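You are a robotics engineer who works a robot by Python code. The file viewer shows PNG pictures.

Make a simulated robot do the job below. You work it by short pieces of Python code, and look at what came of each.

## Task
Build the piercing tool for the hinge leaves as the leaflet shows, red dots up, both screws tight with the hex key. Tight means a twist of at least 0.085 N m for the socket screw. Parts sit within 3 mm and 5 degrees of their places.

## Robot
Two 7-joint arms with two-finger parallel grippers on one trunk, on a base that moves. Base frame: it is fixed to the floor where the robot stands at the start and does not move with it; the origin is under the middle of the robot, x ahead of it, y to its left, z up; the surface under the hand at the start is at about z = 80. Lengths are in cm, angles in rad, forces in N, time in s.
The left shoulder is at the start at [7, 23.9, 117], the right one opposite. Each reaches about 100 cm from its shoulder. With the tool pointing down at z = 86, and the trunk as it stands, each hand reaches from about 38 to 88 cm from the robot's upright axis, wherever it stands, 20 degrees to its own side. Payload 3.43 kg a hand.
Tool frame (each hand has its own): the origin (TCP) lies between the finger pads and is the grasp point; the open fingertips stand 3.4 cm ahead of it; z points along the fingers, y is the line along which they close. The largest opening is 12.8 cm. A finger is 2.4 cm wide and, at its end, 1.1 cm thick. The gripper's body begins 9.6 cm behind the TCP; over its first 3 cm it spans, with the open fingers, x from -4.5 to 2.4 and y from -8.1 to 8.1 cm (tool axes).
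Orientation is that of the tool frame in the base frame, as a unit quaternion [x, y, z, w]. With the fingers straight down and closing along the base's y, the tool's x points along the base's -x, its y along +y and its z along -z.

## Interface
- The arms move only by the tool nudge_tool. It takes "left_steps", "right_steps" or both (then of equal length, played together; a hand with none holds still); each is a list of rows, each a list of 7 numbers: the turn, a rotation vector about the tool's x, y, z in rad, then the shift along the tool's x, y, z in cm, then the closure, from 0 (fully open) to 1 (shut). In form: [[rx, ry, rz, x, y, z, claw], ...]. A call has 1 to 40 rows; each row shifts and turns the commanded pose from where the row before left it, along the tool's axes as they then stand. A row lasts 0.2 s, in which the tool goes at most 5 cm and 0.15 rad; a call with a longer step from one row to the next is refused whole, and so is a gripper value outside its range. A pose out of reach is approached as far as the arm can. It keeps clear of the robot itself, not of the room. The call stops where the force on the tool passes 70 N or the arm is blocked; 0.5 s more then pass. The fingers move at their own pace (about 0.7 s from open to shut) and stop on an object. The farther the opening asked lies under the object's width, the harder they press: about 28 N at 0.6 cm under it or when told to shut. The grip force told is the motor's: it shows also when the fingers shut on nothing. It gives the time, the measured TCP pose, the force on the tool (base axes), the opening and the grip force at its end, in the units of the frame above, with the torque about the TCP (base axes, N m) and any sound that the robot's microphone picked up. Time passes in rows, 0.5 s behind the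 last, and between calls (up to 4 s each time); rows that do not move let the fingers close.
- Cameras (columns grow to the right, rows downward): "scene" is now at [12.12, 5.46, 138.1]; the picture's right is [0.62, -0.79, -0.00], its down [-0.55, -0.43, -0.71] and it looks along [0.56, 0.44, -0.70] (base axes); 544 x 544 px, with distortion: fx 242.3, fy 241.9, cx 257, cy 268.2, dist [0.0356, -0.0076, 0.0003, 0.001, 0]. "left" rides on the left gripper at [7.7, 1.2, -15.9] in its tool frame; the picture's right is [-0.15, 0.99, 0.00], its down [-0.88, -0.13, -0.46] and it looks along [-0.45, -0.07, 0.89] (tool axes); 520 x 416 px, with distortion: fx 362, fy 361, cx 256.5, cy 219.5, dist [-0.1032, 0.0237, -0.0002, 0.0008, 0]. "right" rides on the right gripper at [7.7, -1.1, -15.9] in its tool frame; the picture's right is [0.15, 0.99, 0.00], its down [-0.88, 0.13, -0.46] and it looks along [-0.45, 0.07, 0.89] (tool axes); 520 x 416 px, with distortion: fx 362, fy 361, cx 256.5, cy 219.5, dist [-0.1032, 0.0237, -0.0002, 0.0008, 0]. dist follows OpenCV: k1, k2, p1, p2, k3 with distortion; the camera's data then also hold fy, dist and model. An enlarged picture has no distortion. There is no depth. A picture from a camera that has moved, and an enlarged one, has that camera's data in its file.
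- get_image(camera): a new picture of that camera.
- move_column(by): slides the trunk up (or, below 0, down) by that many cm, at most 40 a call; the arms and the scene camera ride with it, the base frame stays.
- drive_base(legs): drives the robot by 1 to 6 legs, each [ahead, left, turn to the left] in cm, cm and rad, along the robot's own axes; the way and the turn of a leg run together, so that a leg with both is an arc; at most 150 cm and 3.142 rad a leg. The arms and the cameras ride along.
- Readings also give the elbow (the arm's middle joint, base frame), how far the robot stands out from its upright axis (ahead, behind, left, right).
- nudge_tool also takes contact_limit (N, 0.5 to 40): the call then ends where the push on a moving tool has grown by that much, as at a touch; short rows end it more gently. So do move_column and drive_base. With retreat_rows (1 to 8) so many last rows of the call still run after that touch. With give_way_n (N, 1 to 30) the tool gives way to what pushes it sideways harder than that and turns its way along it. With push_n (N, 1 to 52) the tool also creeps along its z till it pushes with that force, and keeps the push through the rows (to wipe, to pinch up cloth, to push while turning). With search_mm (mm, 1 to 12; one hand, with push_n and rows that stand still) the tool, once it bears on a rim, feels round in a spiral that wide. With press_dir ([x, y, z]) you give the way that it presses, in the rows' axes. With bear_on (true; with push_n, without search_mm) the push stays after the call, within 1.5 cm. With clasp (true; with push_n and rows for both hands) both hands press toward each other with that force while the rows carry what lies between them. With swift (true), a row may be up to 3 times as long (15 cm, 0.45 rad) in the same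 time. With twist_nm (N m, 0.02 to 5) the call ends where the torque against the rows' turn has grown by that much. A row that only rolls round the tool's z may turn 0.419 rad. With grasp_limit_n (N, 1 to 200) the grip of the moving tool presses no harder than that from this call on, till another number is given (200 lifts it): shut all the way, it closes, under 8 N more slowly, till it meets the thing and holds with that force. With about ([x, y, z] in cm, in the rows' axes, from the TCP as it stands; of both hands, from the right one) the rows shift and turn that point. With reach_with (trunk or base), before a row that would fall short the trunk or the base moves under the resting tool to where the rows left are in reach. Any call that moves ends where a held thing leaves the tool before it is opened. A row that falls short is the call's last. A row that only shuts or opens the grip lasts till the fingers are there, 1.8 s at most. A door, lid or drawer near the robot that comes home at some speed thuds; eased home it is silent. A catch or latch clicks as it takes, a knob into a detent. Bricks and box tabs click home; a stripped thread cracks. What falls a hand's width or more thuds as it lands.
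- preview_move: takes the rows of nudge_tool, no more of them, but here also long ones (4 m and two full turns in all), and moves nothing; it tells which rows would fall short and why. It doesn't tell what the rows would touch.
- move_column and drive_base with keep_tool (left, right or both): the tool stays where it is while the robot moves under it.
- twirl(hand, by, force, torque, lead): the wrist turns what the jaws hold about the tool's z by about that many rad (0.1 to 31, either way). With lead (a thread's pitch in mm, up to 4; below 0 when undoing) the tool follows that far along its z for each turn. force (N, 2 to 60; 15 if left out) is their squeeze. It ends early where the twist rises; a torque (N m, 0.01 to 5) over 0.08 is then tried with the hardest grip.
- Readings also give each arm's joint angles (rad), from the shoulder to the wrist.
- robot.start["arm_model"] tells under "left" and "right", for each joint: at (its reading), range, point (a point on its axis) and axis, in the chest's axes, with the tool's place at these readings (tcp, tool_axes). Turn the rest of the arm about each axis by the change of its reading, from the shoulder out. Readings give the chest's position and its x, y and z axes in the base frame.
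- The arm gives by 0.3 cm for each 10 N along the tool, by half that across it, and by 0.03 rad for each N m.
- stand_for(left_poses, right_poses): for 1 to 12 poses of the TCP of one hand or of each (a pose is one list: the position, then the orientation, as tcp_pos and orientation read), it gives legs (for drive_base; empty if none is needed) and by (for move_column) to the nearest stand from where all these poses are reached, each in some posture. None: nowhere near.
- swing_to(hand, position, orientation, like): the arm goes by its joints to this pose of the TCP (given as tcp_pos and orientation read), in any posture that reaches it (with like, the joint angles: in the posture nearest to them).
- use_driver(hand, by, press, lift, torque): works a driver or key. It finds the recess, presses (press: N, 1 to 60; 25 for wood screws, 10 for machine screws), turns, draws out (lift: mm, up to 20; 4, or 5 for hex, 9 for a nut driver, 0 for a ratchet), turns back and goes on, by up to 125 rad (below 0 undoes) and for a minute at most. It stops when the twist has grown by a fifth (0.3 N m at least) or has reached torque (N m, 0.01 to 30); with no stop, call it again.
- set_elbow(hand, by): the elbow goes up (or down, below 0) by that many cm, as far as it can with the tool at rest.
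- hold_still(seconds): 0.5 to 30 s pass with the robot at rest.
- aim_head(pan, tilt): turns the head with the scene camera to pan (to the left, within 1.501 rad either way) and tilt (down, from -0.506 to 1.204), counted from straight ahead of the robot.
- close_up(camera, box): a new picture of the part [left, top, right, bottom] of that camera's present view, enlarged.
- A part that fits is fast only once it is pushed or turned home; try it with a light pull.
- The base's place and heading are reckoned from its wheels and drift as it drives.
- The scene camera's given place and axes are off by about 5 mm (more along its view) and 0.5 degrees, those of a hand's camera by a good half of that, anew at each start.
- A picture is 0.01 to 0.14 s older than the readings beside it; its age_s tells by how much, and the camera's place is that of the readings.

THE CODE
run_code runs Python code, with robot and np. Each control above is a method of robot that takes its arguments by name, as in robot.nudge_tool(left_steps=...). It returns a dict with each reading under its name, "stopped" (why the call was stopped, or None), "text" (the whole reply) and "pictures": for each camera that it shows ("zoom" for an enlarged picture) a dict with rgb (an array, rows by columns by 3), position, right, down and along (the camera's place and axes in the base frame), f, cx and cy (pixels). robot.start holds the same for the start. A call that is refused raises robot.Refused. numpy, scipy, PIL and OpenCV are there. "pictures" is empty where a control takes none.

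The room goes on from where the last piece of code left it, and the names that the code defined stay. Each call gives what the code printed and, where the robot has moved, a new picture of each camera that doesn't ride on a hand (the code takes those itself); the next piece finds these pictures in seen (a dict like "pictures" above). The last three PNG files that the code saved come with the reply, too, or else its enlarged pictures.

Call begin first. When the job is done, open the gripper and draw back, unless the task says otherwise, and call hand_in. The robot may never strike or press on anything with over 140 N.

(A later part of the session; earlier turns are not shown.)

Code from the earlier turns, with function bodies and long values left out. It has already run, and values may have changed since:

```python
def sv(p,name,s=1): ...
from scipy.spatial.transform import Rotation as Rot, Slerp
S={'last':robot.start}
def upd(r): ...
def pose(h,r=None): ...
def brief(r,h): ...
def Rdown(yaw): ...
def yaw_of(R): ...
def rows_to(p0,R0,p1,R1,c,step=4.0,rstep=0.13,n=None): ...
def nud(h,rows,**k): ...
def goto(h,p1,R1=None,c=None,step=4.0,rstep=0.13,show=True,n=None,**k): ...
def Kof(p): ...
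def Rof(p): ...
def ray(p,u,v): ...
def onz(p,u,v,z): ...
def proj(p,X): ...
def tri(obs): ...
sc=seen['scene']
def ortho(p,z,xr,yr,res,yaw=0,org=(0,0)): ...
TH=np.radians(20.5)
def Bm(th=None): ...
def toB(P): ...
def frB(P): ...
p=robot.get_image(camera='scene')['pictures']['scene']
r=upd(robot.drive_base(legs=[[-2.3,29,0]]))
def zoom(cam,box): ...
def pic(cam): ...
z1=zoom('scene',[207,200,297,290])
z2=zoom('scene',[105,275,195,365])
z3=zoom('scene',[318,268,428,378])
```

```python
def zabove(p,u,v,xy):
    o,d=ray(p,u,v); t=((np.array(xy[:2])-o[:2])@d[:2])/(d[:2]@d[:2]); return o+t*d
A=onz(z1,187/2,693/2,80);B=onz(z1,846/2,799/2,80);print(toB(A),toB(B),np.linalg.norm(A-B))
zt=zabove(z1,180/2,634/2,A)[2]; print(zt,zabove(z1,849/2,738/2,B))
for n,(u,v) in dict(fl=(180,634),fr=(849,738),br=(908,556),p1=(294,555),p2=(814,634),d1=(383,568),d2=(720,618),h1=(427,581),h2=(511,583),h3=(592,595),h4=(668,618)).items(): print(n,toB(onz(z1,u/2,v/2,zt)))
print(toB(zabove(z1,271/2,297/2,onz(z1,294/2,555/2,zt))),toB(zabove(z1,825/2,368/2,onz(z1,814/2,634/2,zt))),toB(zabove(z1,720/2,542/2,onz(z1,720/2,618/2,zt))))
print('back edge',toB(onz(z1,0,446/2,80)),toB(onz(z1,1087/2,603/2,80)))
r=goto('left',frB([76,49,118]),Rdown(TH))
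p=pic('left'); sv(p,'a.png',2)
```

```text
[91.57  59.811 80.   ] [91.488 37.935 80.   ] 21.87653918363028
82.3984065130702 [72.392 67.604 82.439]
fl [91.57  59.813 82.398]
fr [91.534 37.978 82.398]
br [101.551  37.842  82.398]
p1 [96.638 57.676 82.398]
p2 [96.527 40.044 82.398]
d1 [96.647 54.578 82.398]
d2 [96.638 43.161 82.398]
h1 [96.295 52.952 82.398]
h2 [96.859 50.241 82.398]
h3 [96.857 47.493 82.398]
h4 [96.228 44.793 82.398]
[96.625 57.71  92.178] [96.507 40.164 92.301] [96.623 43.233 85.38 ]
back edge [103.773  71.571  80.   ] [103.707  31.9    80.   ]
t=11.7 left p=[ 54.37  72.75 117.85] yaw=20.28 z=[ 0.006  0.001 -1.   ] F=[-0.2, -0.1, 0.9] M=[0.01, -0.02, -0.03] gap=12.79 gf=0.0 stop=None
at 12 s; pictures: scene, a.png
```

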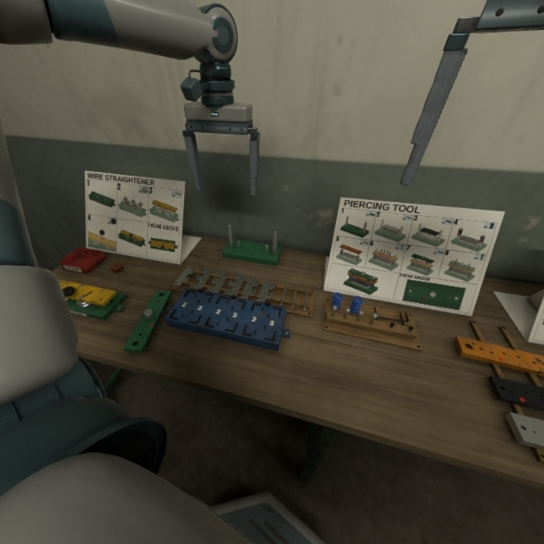

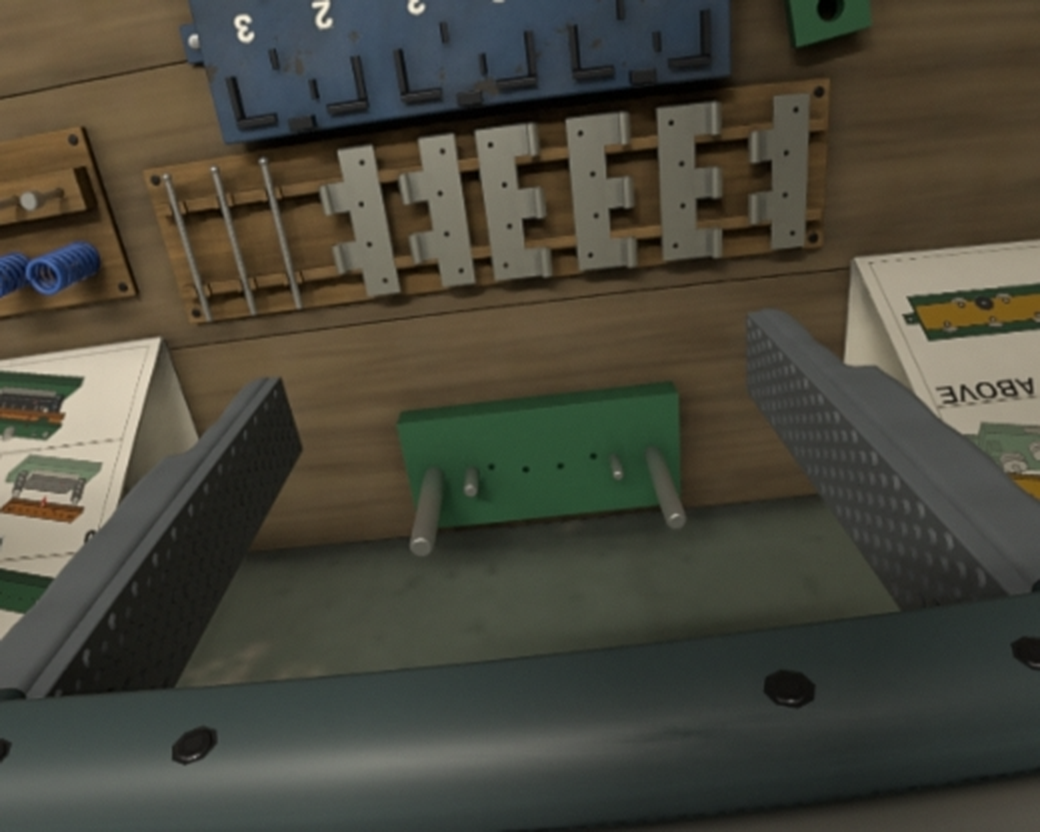

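```python
pl1=p
for n,(u,v,z) in dict(fr=(398,422,82.4),fl=(678,392,82.4),p2top=(421,546,92.2),p1top=(676,519,92.2),h4=(491,466,82.4),h1=(593,456,82.4),edge=(300,547,80),edge2=(780,501,80)).items(): print(n,toB(onz(p,u/2,v/2,z)))
def prev(h,path,c=0):
    p0,R0=pose(h); rows=[]
    for p1,R1 in path:
        rows+=rows_to(p0,R0,p1,R1,c,n=1); p0,R0=np.array(p1,float),R1
    r=robot.preview_move(**{h+'_steps':rows}); print(r['text'])
prev('left',[(frB([96.5,40,102]),Rdown(TH)),(frB([96.5,40,88]),Rdown(TH)),(frB([96.5,57.6,88]),Rdown(TH))])
prev('left',[(frB([91,49,102]),Rdown(TH+np.pi/2)),(frB([91,49,84]),Rdown(TH+np.pi/2))])
prev('left',[(frB([91,49,102]),Rdown(TH-np.pi/2)),(frB([91,49,84]),Rdown(TH-np.pi/2))])
r=goto('left',frB([86,44,104]),Rdown(TH))
p=pic('left'); sv(p,'a.png',2); pl2=p
```

```text
fr [92.016 37.444 82.4  ]
fl [92.708 59.493 82.4  ]
p2top [97.291 39.321 92.2  ]
p1top [97.688 57.17  92.2  ]
h4 [97.063 44.072 82.4  ]
h1 [97.374 52.383 82.4  ]
edge [104.266  25.002  80.   ]
edge2 [105.777  68.514  80.   ]
left hand would fall short: row 1, 2, 3 (row 1: joint 1, 2 at its end (1 is at the shoulder); short by 3.9 cm and 0.0 rad; another posture of the arm reaches the last pose; with reach_with the robot looks for a place from which the rows are in reach)
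left hand would fall short: row 2 (row 2: joint 1, 2 at its end (1 is at the shoulder); short by 2.4 cm and 0.0 rad; another posture of the arm reaches the last pose; with reach_with the robot looks for a place from which the rows are in reach)
left hand would fall short: row 2 (row 2: joint 1, 2 at its end (1 is at the shoulder); short by 2.4 cm and 0.0 rad; another posture of the arm reaches the last pose; with reach_with the robot looks for a place from which the rows are in reach)
t=13.4 left p=[ 64.73  71.06 104.13] yaw=20.28 z=[ 0.002  0.    -1.   ] F=[0.8, -0.3, -0.9] M=[0.0, 0.0, 0.01] gap=12.79 gf=0.1 stop=None
at 13 s; pictures: scene, a.png
```

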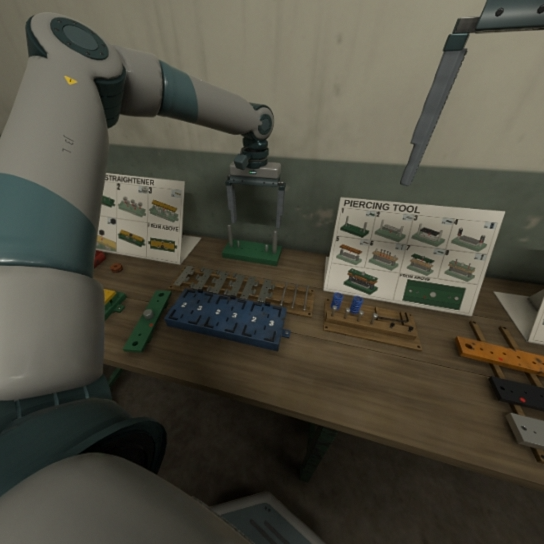

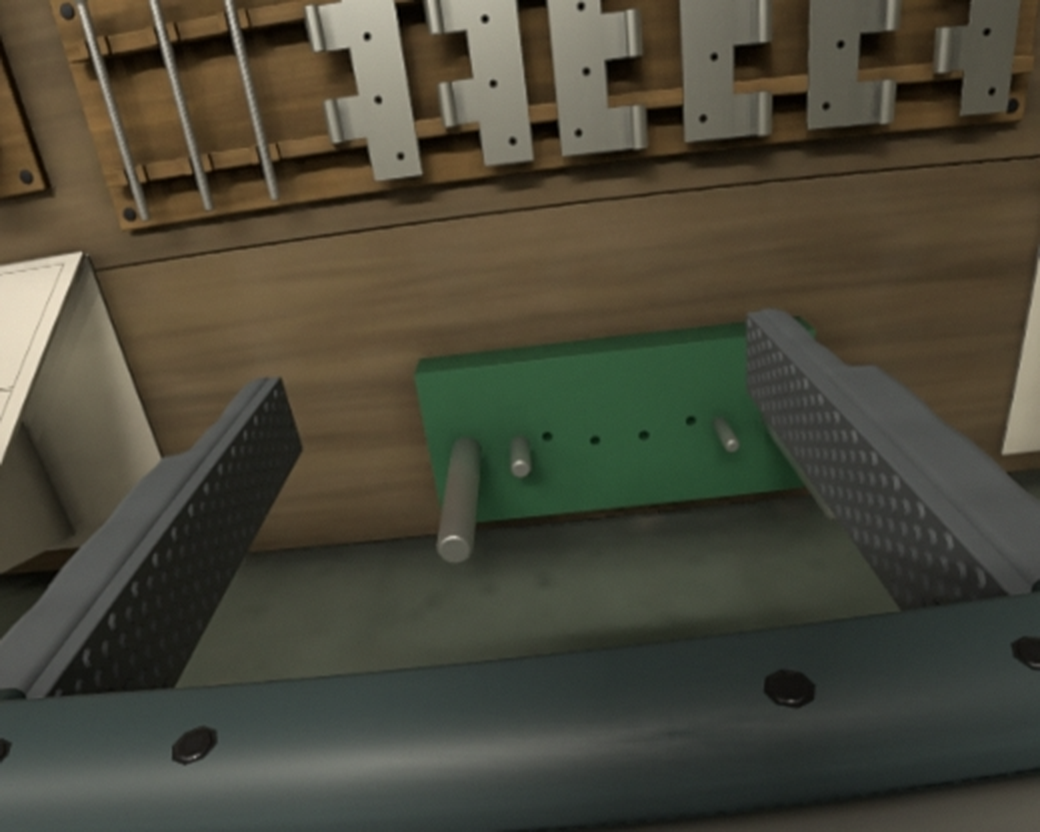

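```python
from scipy.optimize import least_squares
AM=robot.start['arm_model']
def fk(h,q,r=None,full=False):
    r=r or S['last']; m=AM[h]
    R=np.eye(3);t=np.zeros(3);pts=[]
    for i in range(7):
        a=np.array(m['axis'][i]);a/=np.linalg.norm(a);p=np.array(m['point'][i])
        pts.append(R@p+t)
        Ri=Rot.from_rotvec(a*(q[i]-m['at'][i])).as_matrix()
        t=t+R@(p-Ri@p);R=R@Ri
    C=np.array(r['chest axes']).T;c=np.array(r['chest position'])
    P=C@(R@np.array(m['tcp'])+t)+c; T=C@R@np.array(m['tool_axes']).T
    if full: return P,T,[C@x+c for x in pts]
    return P,T
def ik(h,P,T,q0,r=None,w=0.02):
    rg=np.array(AM[h]['range']);q0=np.clip(np.array(q0,float),rg[:,0]+0.03,rg[:,1]-0.03)
    def f(q):
        p,R=fk(h,q,r); return np.r_[p-P,30*Rot.from_matrix(R.T@T).as_rotvec(),w*(q-q0)]
    s=least_squares(f,q0,bounds=(rg[:,0]+0.02,rg[:,1]-0.02)); return s.x,np.linalg.norm(s.fun[:6])
def qs(h): return np.array(S['last'][h+'_joint angles'])
for h in ['left','right']: print(qs(h),fk(h,qs(h))[0],pose(h)[0],S['last'][h+'_elbow'],fk(h,qs(h),full=True)[2][3])
rng=np.random.default_rng(0)
P=frB([96.5,40,88]);T=Rdown(TH)
for q0 in [[1.2,1.0,0,1,1,-1.5,0],[1.2,0.5,0,1,0,-1.5,0],[1.2,0.5,-1.5,1,-1.5,1.5,0],[1.2,0.5,1.5,1,1.5,1.5,0],[1.5,0.5,-1.5,1,1.5,-1.5,0],[1.5,0.5,1.5,1,-1.5,-1.5,0],qs('left')]:
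    q,e=ik('left',P,T,q0); print(q,round(e,3),toB(fk('left',q,full=True)[2][3]))
```

```text
[-0.874  2.454  0.581  1.382  2.208 -1.244  0.67 ] [ 64.384  70.927 104.496] [ 64.73  71.06 104.13] [32.46, 78.64, 136.63] [ 32.533  78.471 136.945]
[ 2.276  0.26  -1.513  1.545 -0.881  1.799 -1.754] [ 45.174  28.301 130.581] [ 45.62  28.49 130.54] [36.97, -2.93, 144.57] [ 36.96   -3.068 144.524]
[ 1.223  0.404 -0.493  0.683  0.619 -1.813  0.322] 0.0 [ 64.29   48.748 106.126]
[ 1.185  0.251  0.036  0.683  0.064 -1.88   0.126] 0.0 [ 63.677  43.975 104.473]
[ 1.485  0.55  -1.536  0.684 -1.608  1.507 -2.655] 0.0 [ 65.279  52.832 113.88 ]
[ 1.496 -0.051  1.572  0.684  1.615  1.509  2.86 ] 0.0 [ 63.317  33.803 113.801]
[ 1.474  0.549 -1.5    0.683  1.503 -1.519  0.485] 0.0 [ 65.258  52.807 113.576]
[ 1.48  -0.05   1.521  0.683 -1.477 -1.529 -0.28 ] 0.0 [ 63.288  33.844 113.298]
[-1.132  2.546  0.487  1.215  2.29  -0.896  0.558] 6.894 [ 62.618  57.172 129.876]
at 13 s; pictures: none, as the robot has not moved
```

```python
r=goto('left',frB([66,46,120]),Rdown(TH))
P=frB([66,46,120]);T=Rdown(TH)
q,e=ik('left',P,T,[1.6,0.9,-1.5,1.6,1.4,-1.5,0.8],w=0.3);print(q,e,qs('left'),toB(fk('left',q,full=True)[2][3]))
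def swing(h,P,T,like=None):
    k={} if like is None else {'like':[float(x) for x in like]}
    r=upd(robot.swing_to(hand=h,position=[float(x) for x in P],orientation=[float(x) for x in Rot.from_matrix(T).as_quat()],**k)); brief(r,h); print(qs(h)); return r
try:
    r=swing('left',P,T,q)
except robot.Refused as ex: print('refused',ex)
```

```text
t=15.4 left p=[ 46.09  66.17 120.34] yaw=20.85 z=[ 0.002 -0.002 -1.   ] F=[0.9, 0.1, 0.2] M=[0.0, 0.0, 0.03] gap=12.79 gf=0.2 stop=None
[ 2.072  1.062 -1.475  1.885  1.997 -1.987  1.28 ] 0.004106557866065701 [-0.344  2.281  0.623  1.88   2.248 -1.518  0.995] [ 54.47   74.118 128.753]
t=22.6 left p=[ 45.75  66.11 120.04] yaw=20.39 z=[-0.003 -0.005 -1.   ] F=[0.7, -1.1, 0.5] M=[-0.01, 0.0, 0.01] gap=12.79 gf=0.0 stop=None
[ 2.096  1.063 -1.496  1.895  2.011 -1.979  1.285]
at 23 s; pictures: scene
```

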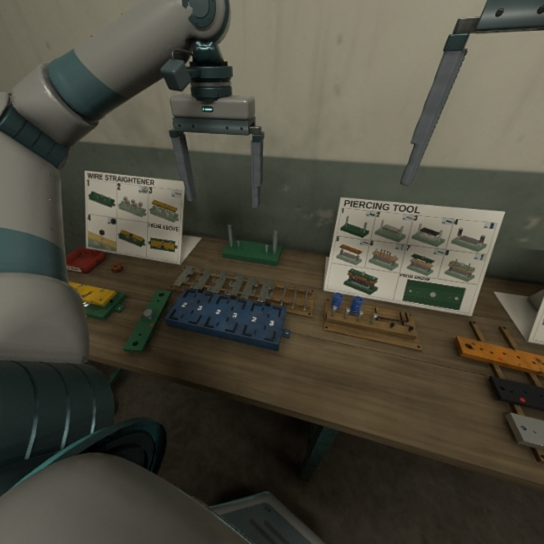

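```python
for n,a,b in [('p2top',(421,546),(455,547)),('fr',(398,422),(415,373)),('h4',(491,466),(547,436)),('h1',(593,456),(691,420))]:
    X,e=tri([(pl1,a[0]/2,a[1]/2),(pl2,b[0]/2,b[1]/2)]);print(n,toB(X),e,toB(onz(pl2,b[0]/2,b[1]/2,92.2 if 'top' in n else 82.4)))
prev('left',[(frB([88,40,102]),Rdown(TH)),(frB([97,40,100]),Rdown(TH)),(frB([97,40,88]),Rdown(TH)),(frB([92,40,88]),Rdown(TH)),(frB([97,57.6,100]),Rdown(TH)),(frB([97,57.6,88]),Rdown(TH))])
r=goto('left',frB([90,40,101]),Rdown(TH),c=0.6); print(qs('left'))
p=pic('left'); sv(p,'a.png',2); pl3=p
```

```text
p2top [95.063 40.168 95.396] [0.015, 0.015] [97.268 39.515 92.2  ]
fr [91.965 37.512 82.55 ] [0.035, 0.035] [92.039 37.512 82.4  ]
h4 [95.987 44.338 84.446] [0.056, 0.056] [97.089 44.309 82.4  ]
h1 [96.218 52.301 84.487] [0.013, 0.013] [97.31 52.72 82.4 ]
every row is in reach
t=25.0 left p=[ 70.48  69.3  101.41] yaw=20.62 z=[ 0.005  0.005 -1.   ] F=[-0.3, 0.4, 0.5] M=[-0.01, 0.03, -0.01] gap=5.14 gf=0.1 stop=None
[ 1.791  0.738 -1.754  1.161  1.724 -1.599  0.768]
at 25 s; pictures: scene, a.png
```

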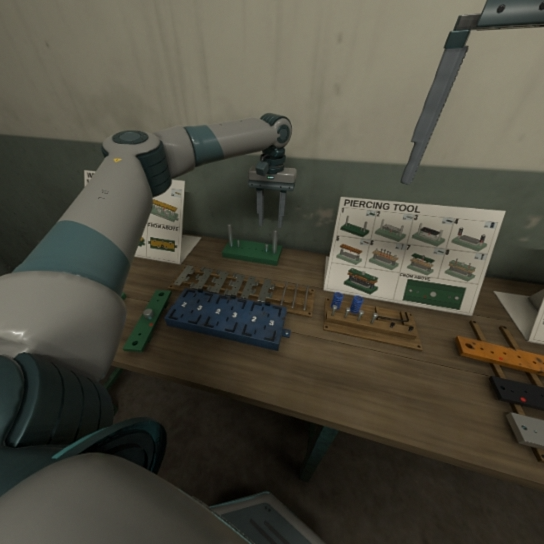

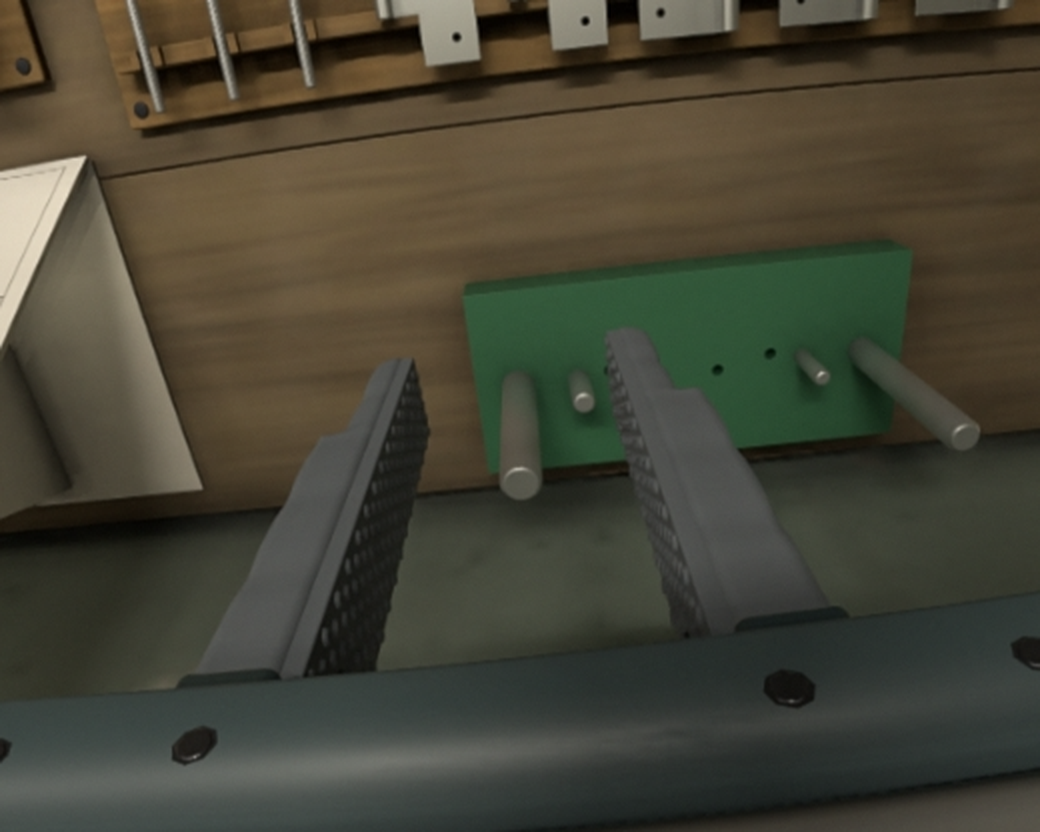

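```python
p=pl3
for n,(u,v,z) in dict(fr=(464,294,82.4),fl=(911,252,82.4),p2top=(520,482,92.3),p1top=(965,434,92.3),h1=(770,353,82.4),p2b=(517,383,82.4)).items(): print(n,toB(onz(p,u/2,v/2,z)))
P2=toB(onz(p,260,241,92.3))
r=goto('left',frB([P2[0]-0.3,P2[1],99]),Rdown(TH),c=0.65,step=1.5,contact_limit=6)
r=goto('left',frB([P2[0]-0.3,P2[1],90.2]),Rdown(TH),c=0.65,step=1.0,contact_limit=5); print(qs('left'))
p=pic('left'); sv(p,'a.png',2)
z=zoom('scene',[207,200,297,290]); sv(z,'b.png',1.5)
```

```text
fr [92.056 37.604 82.4  ]
fl [92.899 59.838 82.4  ]
p2top [97.29  39.544 92.3  ]
p1top [97.73  57.631 92.3  ]
h1 [97.347 52.753 82.4  ]
p2b [97.169 39.524 82.4  ]
t=28.5 left p=[76.8  71.04 98.76] yaw=20.51 z=[-0.004 -0.003 -1.   ] F=[-0.2, -0.2, -0.2] M=[0.0, -0.01, 0.01] gap=4.46 gf=0.1 stop=None
t=32.4 left p=[77.15 70.89 90.04] yaw=20.51 z=[ 0.002  0.    -1.   ] F=[0.3, 0.3, -0.4] M=[-0.02, 0.01, 0.04] gap=4.46 gf=0.0 stop=None
[ 1.571  0.543 -1.717  0.691  1.681 -1.473  0.499]
at 32 s; pictures: scene, a.png, b.png
```

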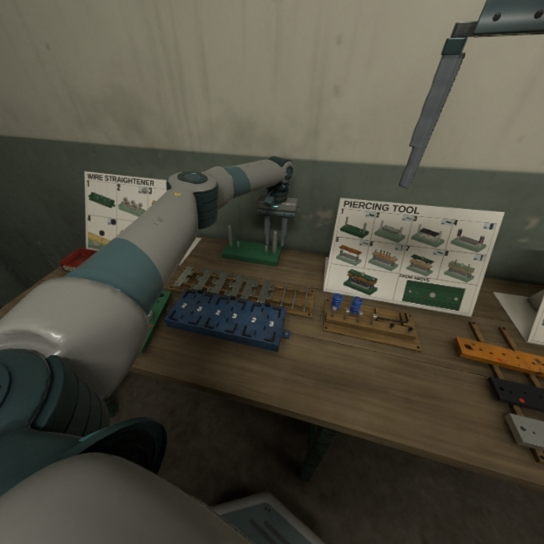

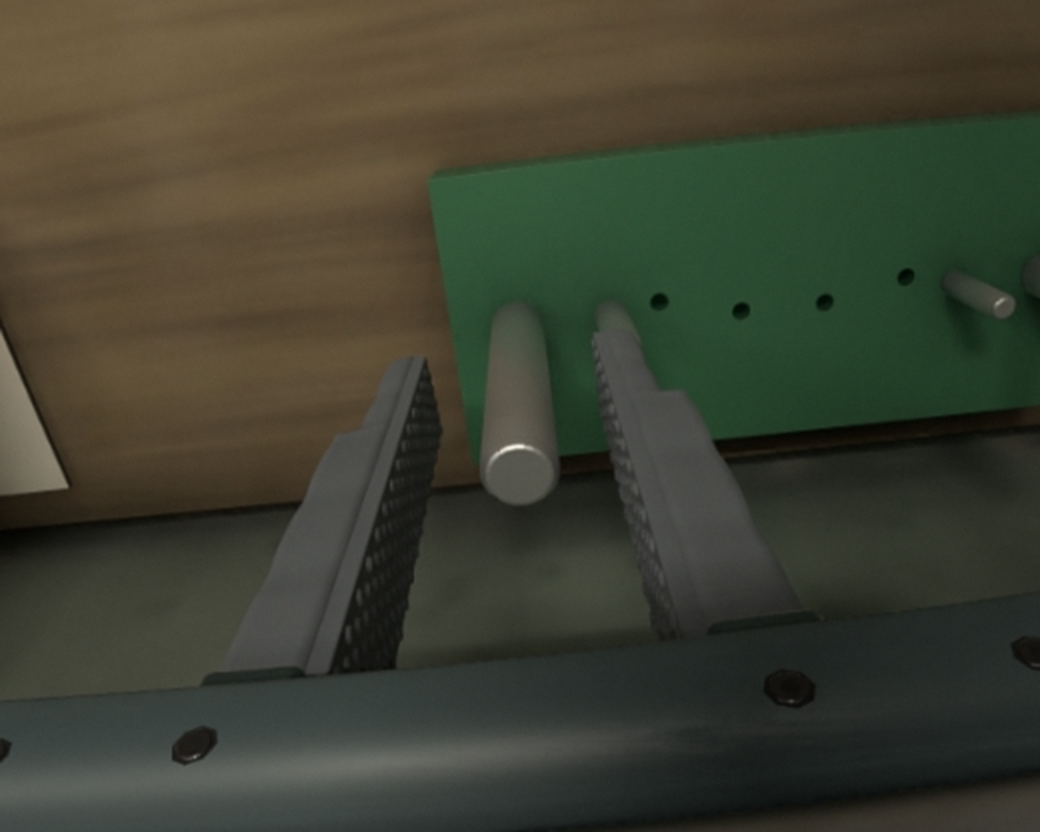

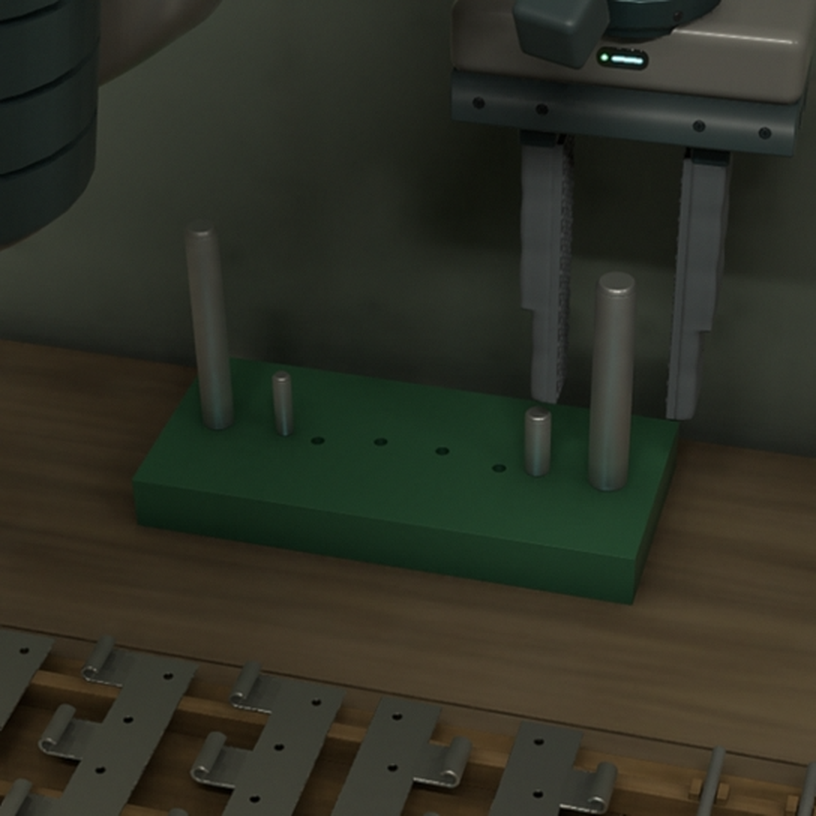

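```python
pl4=p
print(toB(onz(p,260,237.5,92.3)),toB(onz(p,517/2,320/2,82.4)),toB(pose('left')[0]))
for n,a,b in [('p2top',(520,482),(520,475)),('fr',(464,294),(429,181)),('h1',(770,353),(906,276))]:
    X,e=tri([(pl3,a[0]/2,a[1]/2),(pl4,b[0]/2,b[1]/2)]);print(n,toB(X),e)
# fingertips as the scene camera sees them
P,R=pose('left')
print(proj(z,[P+R@[0,2.8,3.4],P+R@[0,-2.8,3.4],P+R@[0,0,-2.26],P+R@[0,0,7.64]])*1.5)
```

```text
[97.101 39.685 92.3  ] [96.767 39.728 82.4  ] [97.09  39.382 90.04 ]
p2top [ 92.196  40.22  100.882] [0.071, 0.071]
fr [91.748 37.756 83.497] [0.036, 0.036]
h1 [96.562 52.169 84.024] [0.093, 0.093]
[[565.826 384.287]
 [697.971 402.772]
 [638.619 276.75 ]
 [626.566 474.961]]
at 32 s; pictures: none, as the robot has not moved
```

```python
def grip(h,c,n=1,**k):
    r=nud(h,[[0,0,0,0,0,0,c]]*n,**k); brief(r,h); return r
r=goto('left',frB([97.0,39.7,90.0]),Rdown(TH),step=1)
r=grip('left',1.0,3)
P,R=pose('left')
r=goto('left',P+frB([-2.5,-1,0]),R,step=0.4,contact_limit=22)
p=pic('left'); sv(p,'a.png',2)
z=zoom('scene',[207,200,297,290]); sv(z,'b.png',1.5)
```

```text
t=33.1 left p=[76.86 71.17 90.03] yaw=20.51 z=[ 0.002  0.    -1.   ] F=[-0.2, 0.2, -0.8] M=[0.01, 0.01, 0.03] gap=4.46 gf=0.2 stop=None
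t=34.0 left p=[77.03 71.12 89.96] yaw=20.51 z=[ 0.  0. -1.] F=[0.5, -2.2, 1.5] M=[0.59, 0.44, 0.12] gap=1.72 gf=28.1 stop=None
t=36.0 left p=[75.06 69.9  90.04] yaw=20.98 z=[ 0.002  0.    -1.   ] F=[6.9, 10.5, -0.2] M=[1.03, 0.42, 0.08] gap=1.71 gf=28.0 stop=None
at 36 s; pictures: scene, a.png, b.png
```

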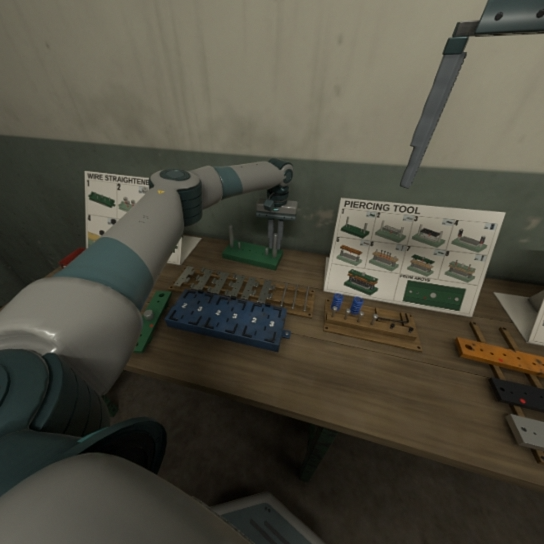

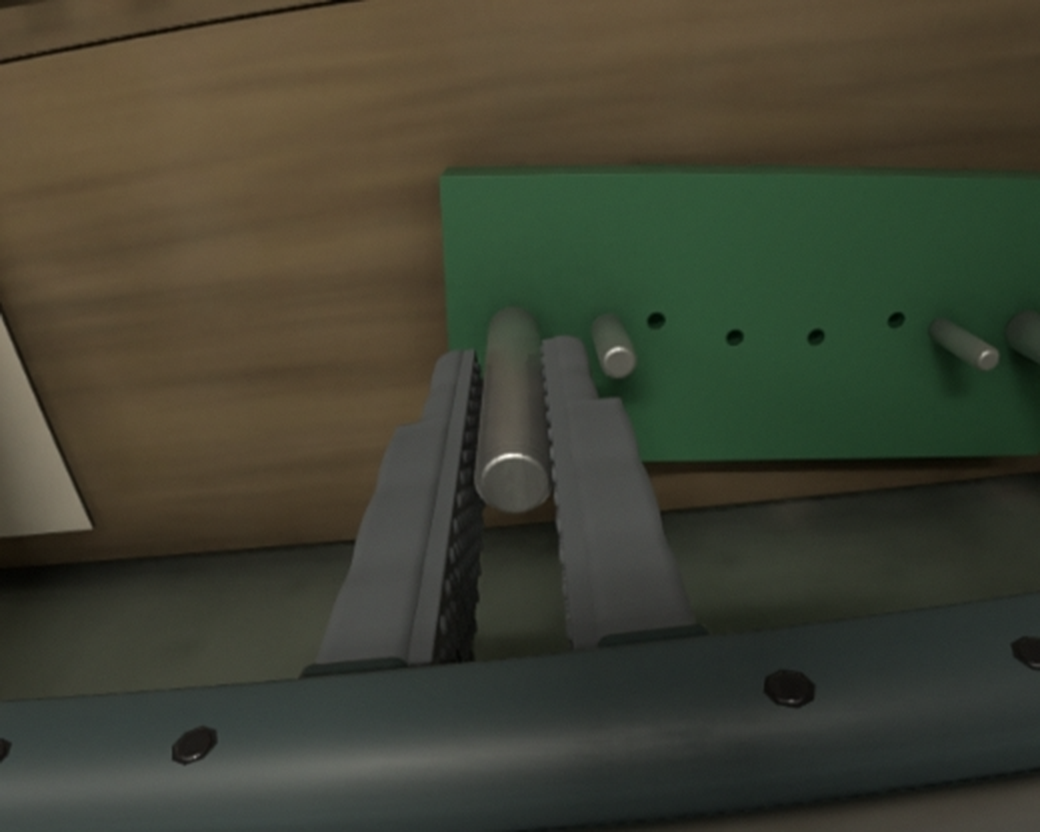

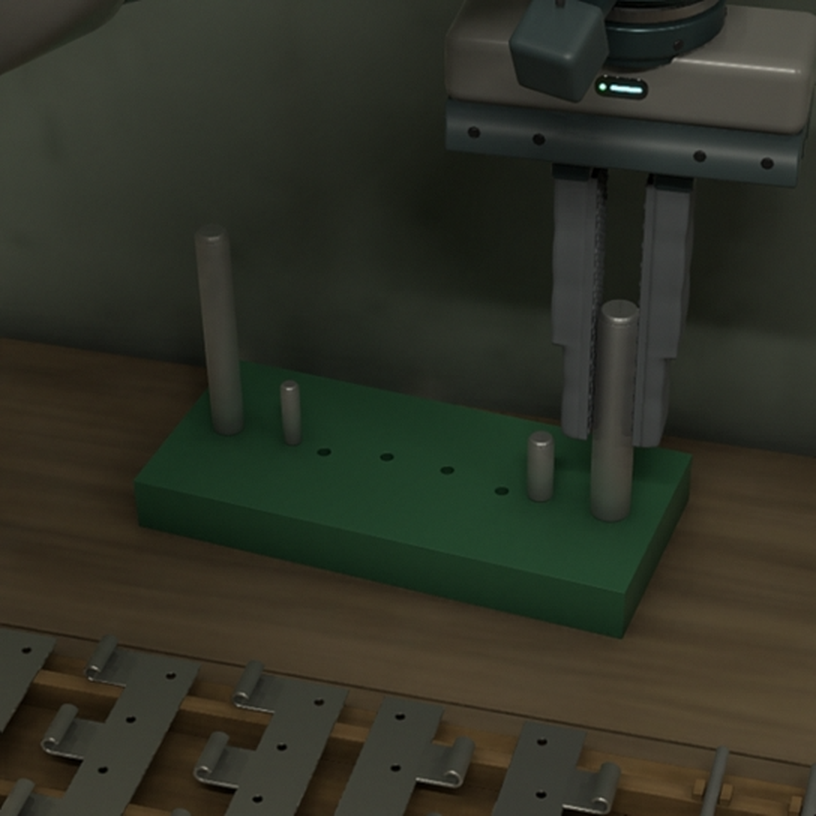

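```python
P,R=pose('left')
r=goto('left',P+frB([-3,0,0]),R,step=0.4,contact_limit=22)
P,R=pose('left')
r=goto('left',P+frB([0.15,0.1,0]),R,step=0.4)
r=grip('left',0.68,2)
P,R=pose('left')
r=goto('left',P+[0,0,9],R,step=2)
r=goto('left',frB([92,56.5,99.5]),Rdown(TH),step=3)
p=pic('left'); sv(p,'a.png',2); pl5=p
```

```text
t=38.1 left p=[72.33 68.52 90.03] yaw=20.39 z=[ 0.006  0.001 -1.   ] F=[10.5, 3.9, 0.5] M=[0.11, -0.06, -0.24] gap=1.71 gf=28.1 stop=None
t=38.6 left p=[72.32 68.52 90.03] yaw=20.39 z=[ 0.006  0.001 -1.   ] F=[8.7, 2.4, 0.1] M=[0.05, 0.09, -0.17] gap=1.68 gf=28.0 stop=None
t=40.1 left p=[72.32 68.56 90.04] yaw=20.28 z=[ 0.002  0.    -1.   ] F=[-0.2, -0.6, 0.1] M=[0.02, 0.01, 0.0] gap=4.07 gf=0.1 stop=None
t=41.7 left p=[72.   68.6  98.99] yaw=20.28 z=[ 0.004  0.001 -1.   ] F=[-0.1, 0.0, -0.4] M=[0.01, -0.01, -0.01] gap=4.07 gf=0.0 stop=None
t=43.6 left p=[66.54 84.91 99.54] yaw=20.51 z=[-0.006 -0.001 -1.   ] F=[-1.0, -0.6, 0.3] M=[0.01, -0.01, 0.04] gap=4.07 gf=0.0 stop=None
at 44 s; pictures: scene, a.png
```

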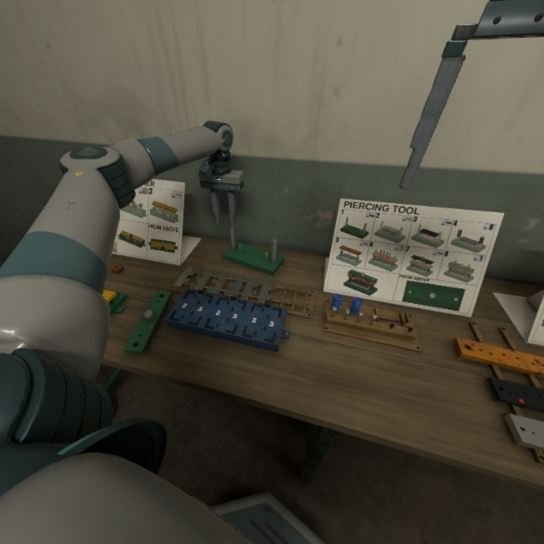

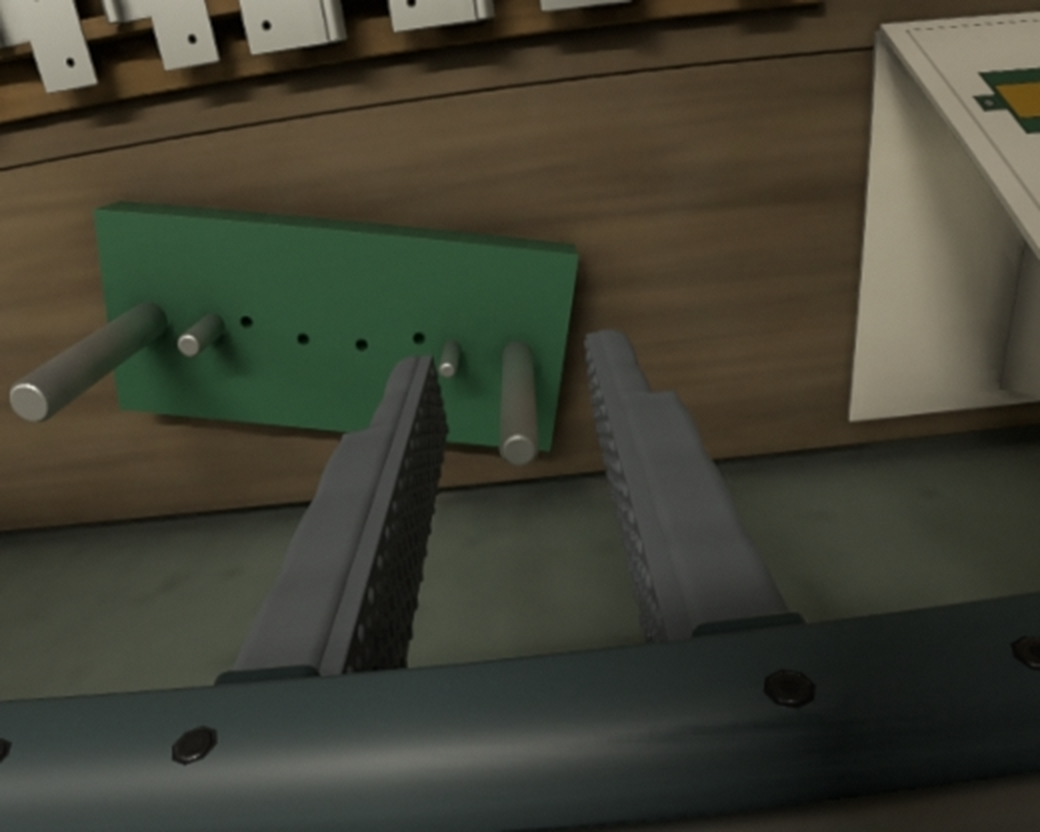

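```python
p=pl5
a=toB(onz(p,519/2,449/2,92.3));b=toB(onz(p,518/2,352/2,82.4));print(a,b,toB(onz(p,15,200,92.3)))
t=(a+b)/2
r=goto('left',frB([t[0]-0.2,t[1],99]),Rdown(TH),step=2,contact_limit=6)
r=goto('left',frB([t[0]-0.2,t[1],90.0]),Rdown(TH),step=1.0,contact_limit=5)
if not r['stopped']:
    r=grip('left',1.0,3)
    P,R=pose('left')
    r=goto('left',P+frB([-6,0,0]),R,step=0.4,contact_limit=22)
    P,R=pose('left')
    r=grip('left',0.68,2)
    P,R=pose('left')
    r=goto('left',P+[0,0,9],R,step=2)
    r=goto('left',frB([85,47,103]),Rdown(TH),step=3,c=0)
p=pic('left'); sv(p,'a.png',2); pl6=p
```

```text
[96.644 55.969 92.3  ] [96.502 56.027 82.4  ] [92.001 38.5   92.3  ]
t=45.9 left p=[70.46 86.24 98.94] yaw=20.51 z=[-0.003  0.004 -1.   ] F=[-0.3, 1.2, -0.4] M=[0.0, -0.06, 0.01] gap=4.07 gf=0.1 stop=None
t=50.0 left p=[70.77 86.3  89.97] yaw=20.73 z=[ 0.001 -0.006 -1.   ] F=[0.1, 0.1, -0.6] M=[-0.03, 0.0, -0.01] gap=4.07 gf=0.1 stop=None
t=51.0 left p=[70.83 86.26 89.95] yaw=20.28 z=[ 0.  0. -1.] F=[0.0, -3.7, 0.9] M=[0.64, -0.28, -0.13] gap=1.41 gf=28.0 stop=None
t=54.8 left p=[65.48 84.49 90.1 ] yaw=20.84 z=[ 0.008 -0.001 -1.   ] F=[9.6, 3.1, 0.7] M=[-0.04, 0.0, -0.01] gap=1.39 gf=28.4 stop=None
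t=56.8 left p=[65.46 84.56 90.05] yaw=20.73 z=[ 0.004  0.001 -1.   ] F=[-0.1, -0.2, -0.1] M=[0.01, -0.02, 0.01] gap=4.09 gf=0.0 stop=None
t=58.4 left p=[65.13 84.11 99.05] yaw=20.62 z=[ 0.006  0.001 -1.   ] F=[-1.1, -0.1, -0.5] M=[0.01, -0.02, 0.01] gap=4.09 gf=0.0 stop=None
t=59.8 left p=[ 63.05  74.01 102.66] yaw=20.73 z=[-0.004 -0.001 -1.   ] F=[-0.4, -0.3, -0.9] M=[0.02, 0.02, 0.03] gap=12.79 gf=0.1 stop=None
at 60 s; pictures: scene, a.png
```

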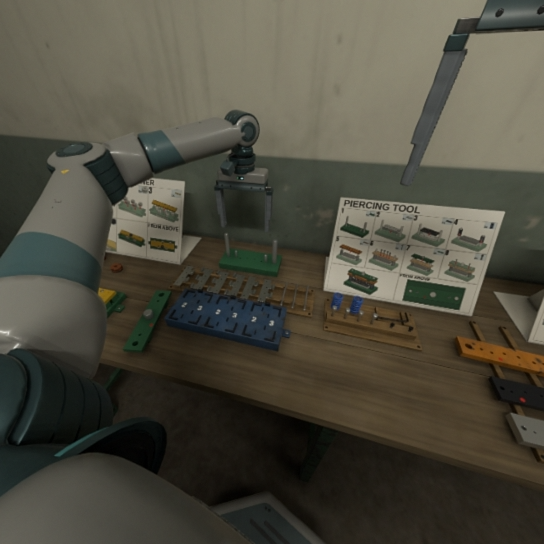

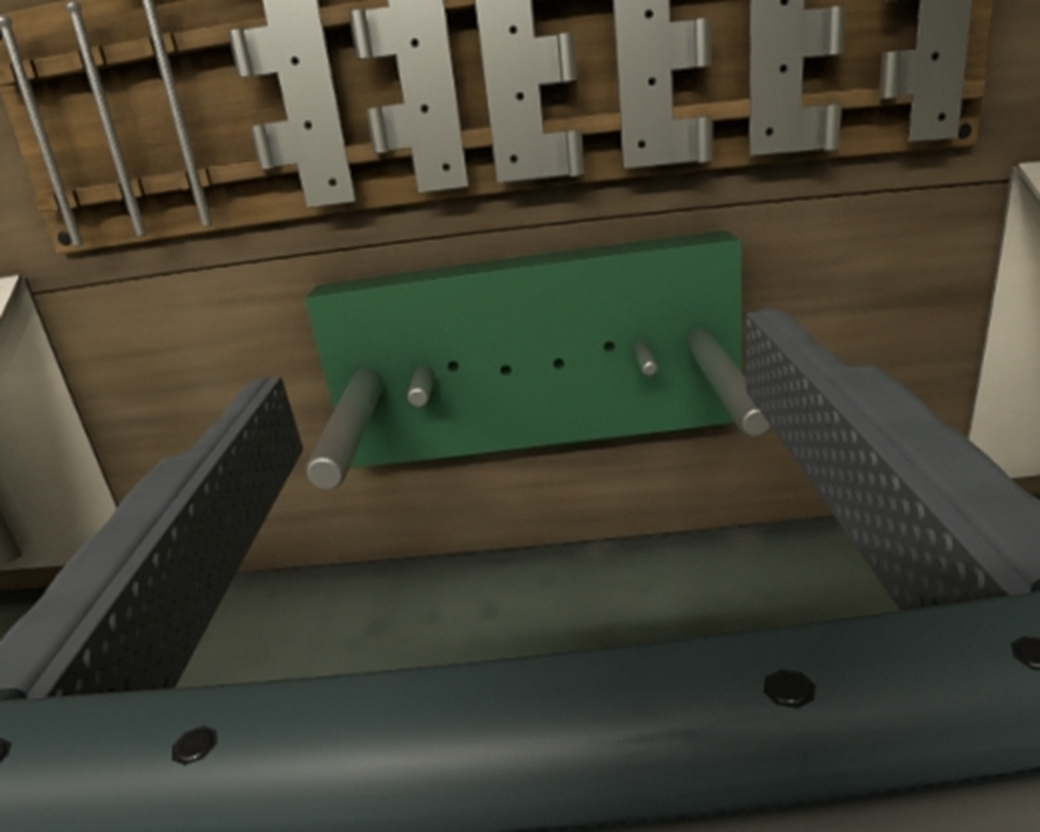

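```python
p=pl6
a=toB(onz(p,325/2,472/2,92.3));b=toB(onz(p,754/2,421/2,92.3));print(a,b)
fr=toB(onz(p,307/2,296/2,82.4));fl=toB(onz(p,740/2,239/2,82.4));print(fr,fl)
hs=np.array([toB(onz(p,u/2,v/2,82.4)) for u,v in [(453,366),(505,370),(559,363),(609,346)]]);print(hs)
ang=np.arctan2(-(fl-fr)[0],(fl-fr)[1]);print(np.degrees(ang))
for s in (1,-1):
    q=qs('left')
    for P in ([91.3,47,100],[91.3,47,84],[75,45,102],[60,25,100],[52,5,95],[52,5,84]):
        q,e=ik('left',frB(P),Rdown(TH+s*np.pi/2),q,w=0.1);print(s,P,q,round(e,2),toB(fk('left',q,full=True)[2][3]))
```

```text
[91.038 38.548 92.3  ] [91.162 56.453 92.3  ]
[85.87  36.535 82.4  ] [86.044 58.715 82.4  ]
[[90.785 43.341 82.4  ]
 [91.407 46.063 82.4  ]
 [91.413 48.976 82.4  ]
 [90.823 51.707 82.4  ]]
-0.44869514244511655
1 [91.3, 47, 100] [ 1.723  0.821 -1.671  1.096  1.658 -1.627  2.197] 0.0 [ 62.172  64.048 121.433]
1 [91.3, 47, 84] [ 1.491  0.81  -1.704  1.077  1.613 -1.376  2.191] 0.0 [ 62.511  63.556 113.995]
1 [75, 45, 102] [ 1.785  1.066 -1.629  1.805  1.701 -1.672  2.667] 0.0 [ 56.825  73.263 121.798]
1 [60, 25, 100] [ 2.426  0.347 -2.546  2.099  2.204 -0.794  2.982] 0.51 [ 54.313  49.587 146.081]
1 [52, 5, 95] [ 2.379 -0.24  -2.504  1.855  2.632 -0.594  2.982] 0.0 [ 47.054  25.678 144.899]
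1 [52, 5, 84] [ 2.123 -0.248 -2.546  1.744  2.509 -0.564  2.982] 3.32 [ 52.664  23.383 136.207]
-1 [91.3, 47, 100] [ 1.698  0.822 -1.62   1.096  1.628 -1.648 -0.943] 0.0 [ 62.233  64.057 120.811]
-1 [91.3, 47, 84] [ 1.467  0.811 -1.653  1.077  1.582 -1.397 -0.95 ] 0.0 [ 62.431  63.63  113.392]
-1 [75, 45, 102] [ 1.747  1.067 -1.577  1.805  1.688 -1.694 -0.472] 0.0 [ 56.94   73.233 121.087]
-1 [60, 25, 100] [ 1.731  0.686 -1.578  2.114  1.725 -1.587  0.211] 0.0 [ 63.905  58.579 122.558]
-1 [52, 5, 95] [ 1.651  0.169 -1.619  1.855  1.637 -1.516  0.465] 0.0 [ 64.166  36.516 120.251]
-1 [52, 5, 84] [ 1.499  0.157 -1.743  1.826  1.454 -1.411  0.466] 0.0 [ 64.018  36.092 113.327]
at 60 s; pictures: none, as the robot has not moved
```

```python
Rs=Rdown(TH-np.pi/2-0.008)
r=goto('left',frB([91.0,47.4,100]),Rs,c=0); print(qs('left'))
p=pic('left'); sv(p,'a.png',2); pl7=p
```

```text
t=62.9 left p=[ 68.94  76.24 100.4 ] yaw=-70.30 z=[-0.003 -0.    -1.   ] F=[0.7, -0.8, 0.1] M=[-0.01, 0.01, 0.01] gap=12.79 gf=0.1 stop=None
[ 1.684  0.836 -1.578  1.126  1.606 -1.669 -0.941]
at 63 s; pictures: scene, a.png
```

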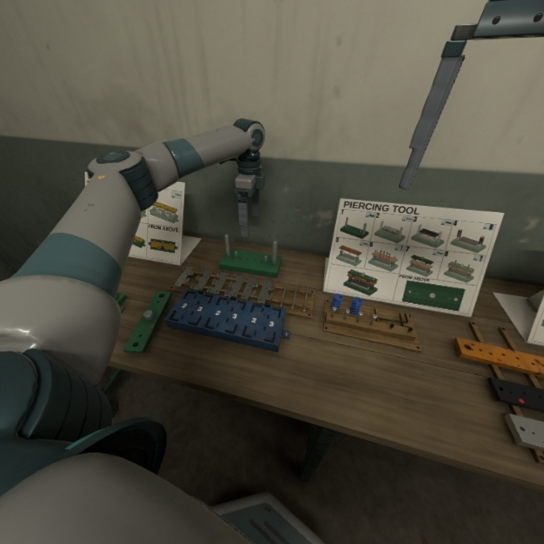

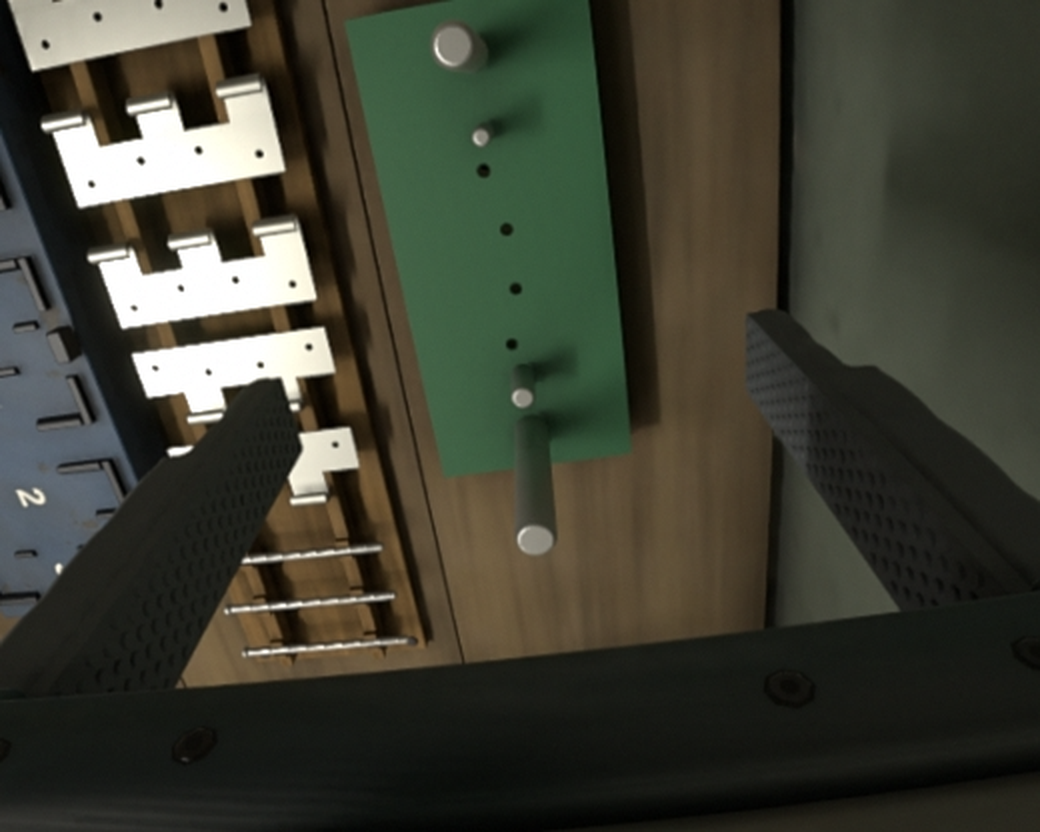

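```python
p=pl7
XS={}
for n,a,b in [('p2top',(325,472),(535,540)),('p1top',(754,421),(453,46)),('h4',(453,366),(512,344)),('h3',(505,370),(516,289)),('h2',(559,363),(506,229)),('h1',(609,346),(483,171)),('fr',(307,296),(443,477)),('fl',(740,239),(346,21))]:
    X,e=tri([(pl6,a[0]/2,a[1]/2),(pl7,b[0]/2,b[1]/2)]);XS[n]=toB(X);print(n,toB(X),e)
c=(XS['p1top']+XS['p2top'])/2; d=XS['p1top']-XS['p2top']; ang=np.arctan2(-d[0],d[1]); print(c,np.degrees(ang))
Rs=Rdown(TH-np.pi/2+ang)
r=goto('left',frB([c[0],c[1]-0.1,92]),Rs,step=2,contact_limit=6)
r=goto('left',frB([c[0],c[1]-0.1,84.3]),Rs,step=0.8,contact_limit=5)
p=pic('left'); sv(p,'a.png',2)
z=zoom('scene',[207,200,297,290]); sv(z,'b.png',1.5)
```

```text
p2top [90.658 38.796 93.105] [0.058, 0.058]
p1top [90.828 56.181 92.984] [0.07, 0.07]
h4 [90.469 43.421 83.334] [0.058, 0.058]
h3 [91.08  46.067 83.325] [0.065, 0.065]
h2 [91.07  48.894 83.377] [0.078, 0.078]
h1 [90.492 51.543 83.387] [0.084, 0.084]
fr [85.693 36.76  83.365] [0.099, 0.099]
fl [85.941 58.431 82.996] [0.122, 0.122]
[90.743 47.489 93.045] -0.5591919583436621
t=67.1 left p=[68.54 76.02 91.78] yaw=-70.21 z=[-0.001 -0.002 -1.   ] F=[0.2, -0.1, 0.8] M=[0.02, 0.04, 0.03] gap=12.79 gf=0.0 stop=None
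t=70.6 left p=[68.66 76.3  84.4 ] yaw=-69.64 z=[ 0.006  0.001 -1.   ] F=[-0.7, 0.2, -0.4] M=[0.0, -0.01, 0.03] gap=12.79 gf=0.0 stop=None
at 71 s; pictures: scene, a.png, b.png
```

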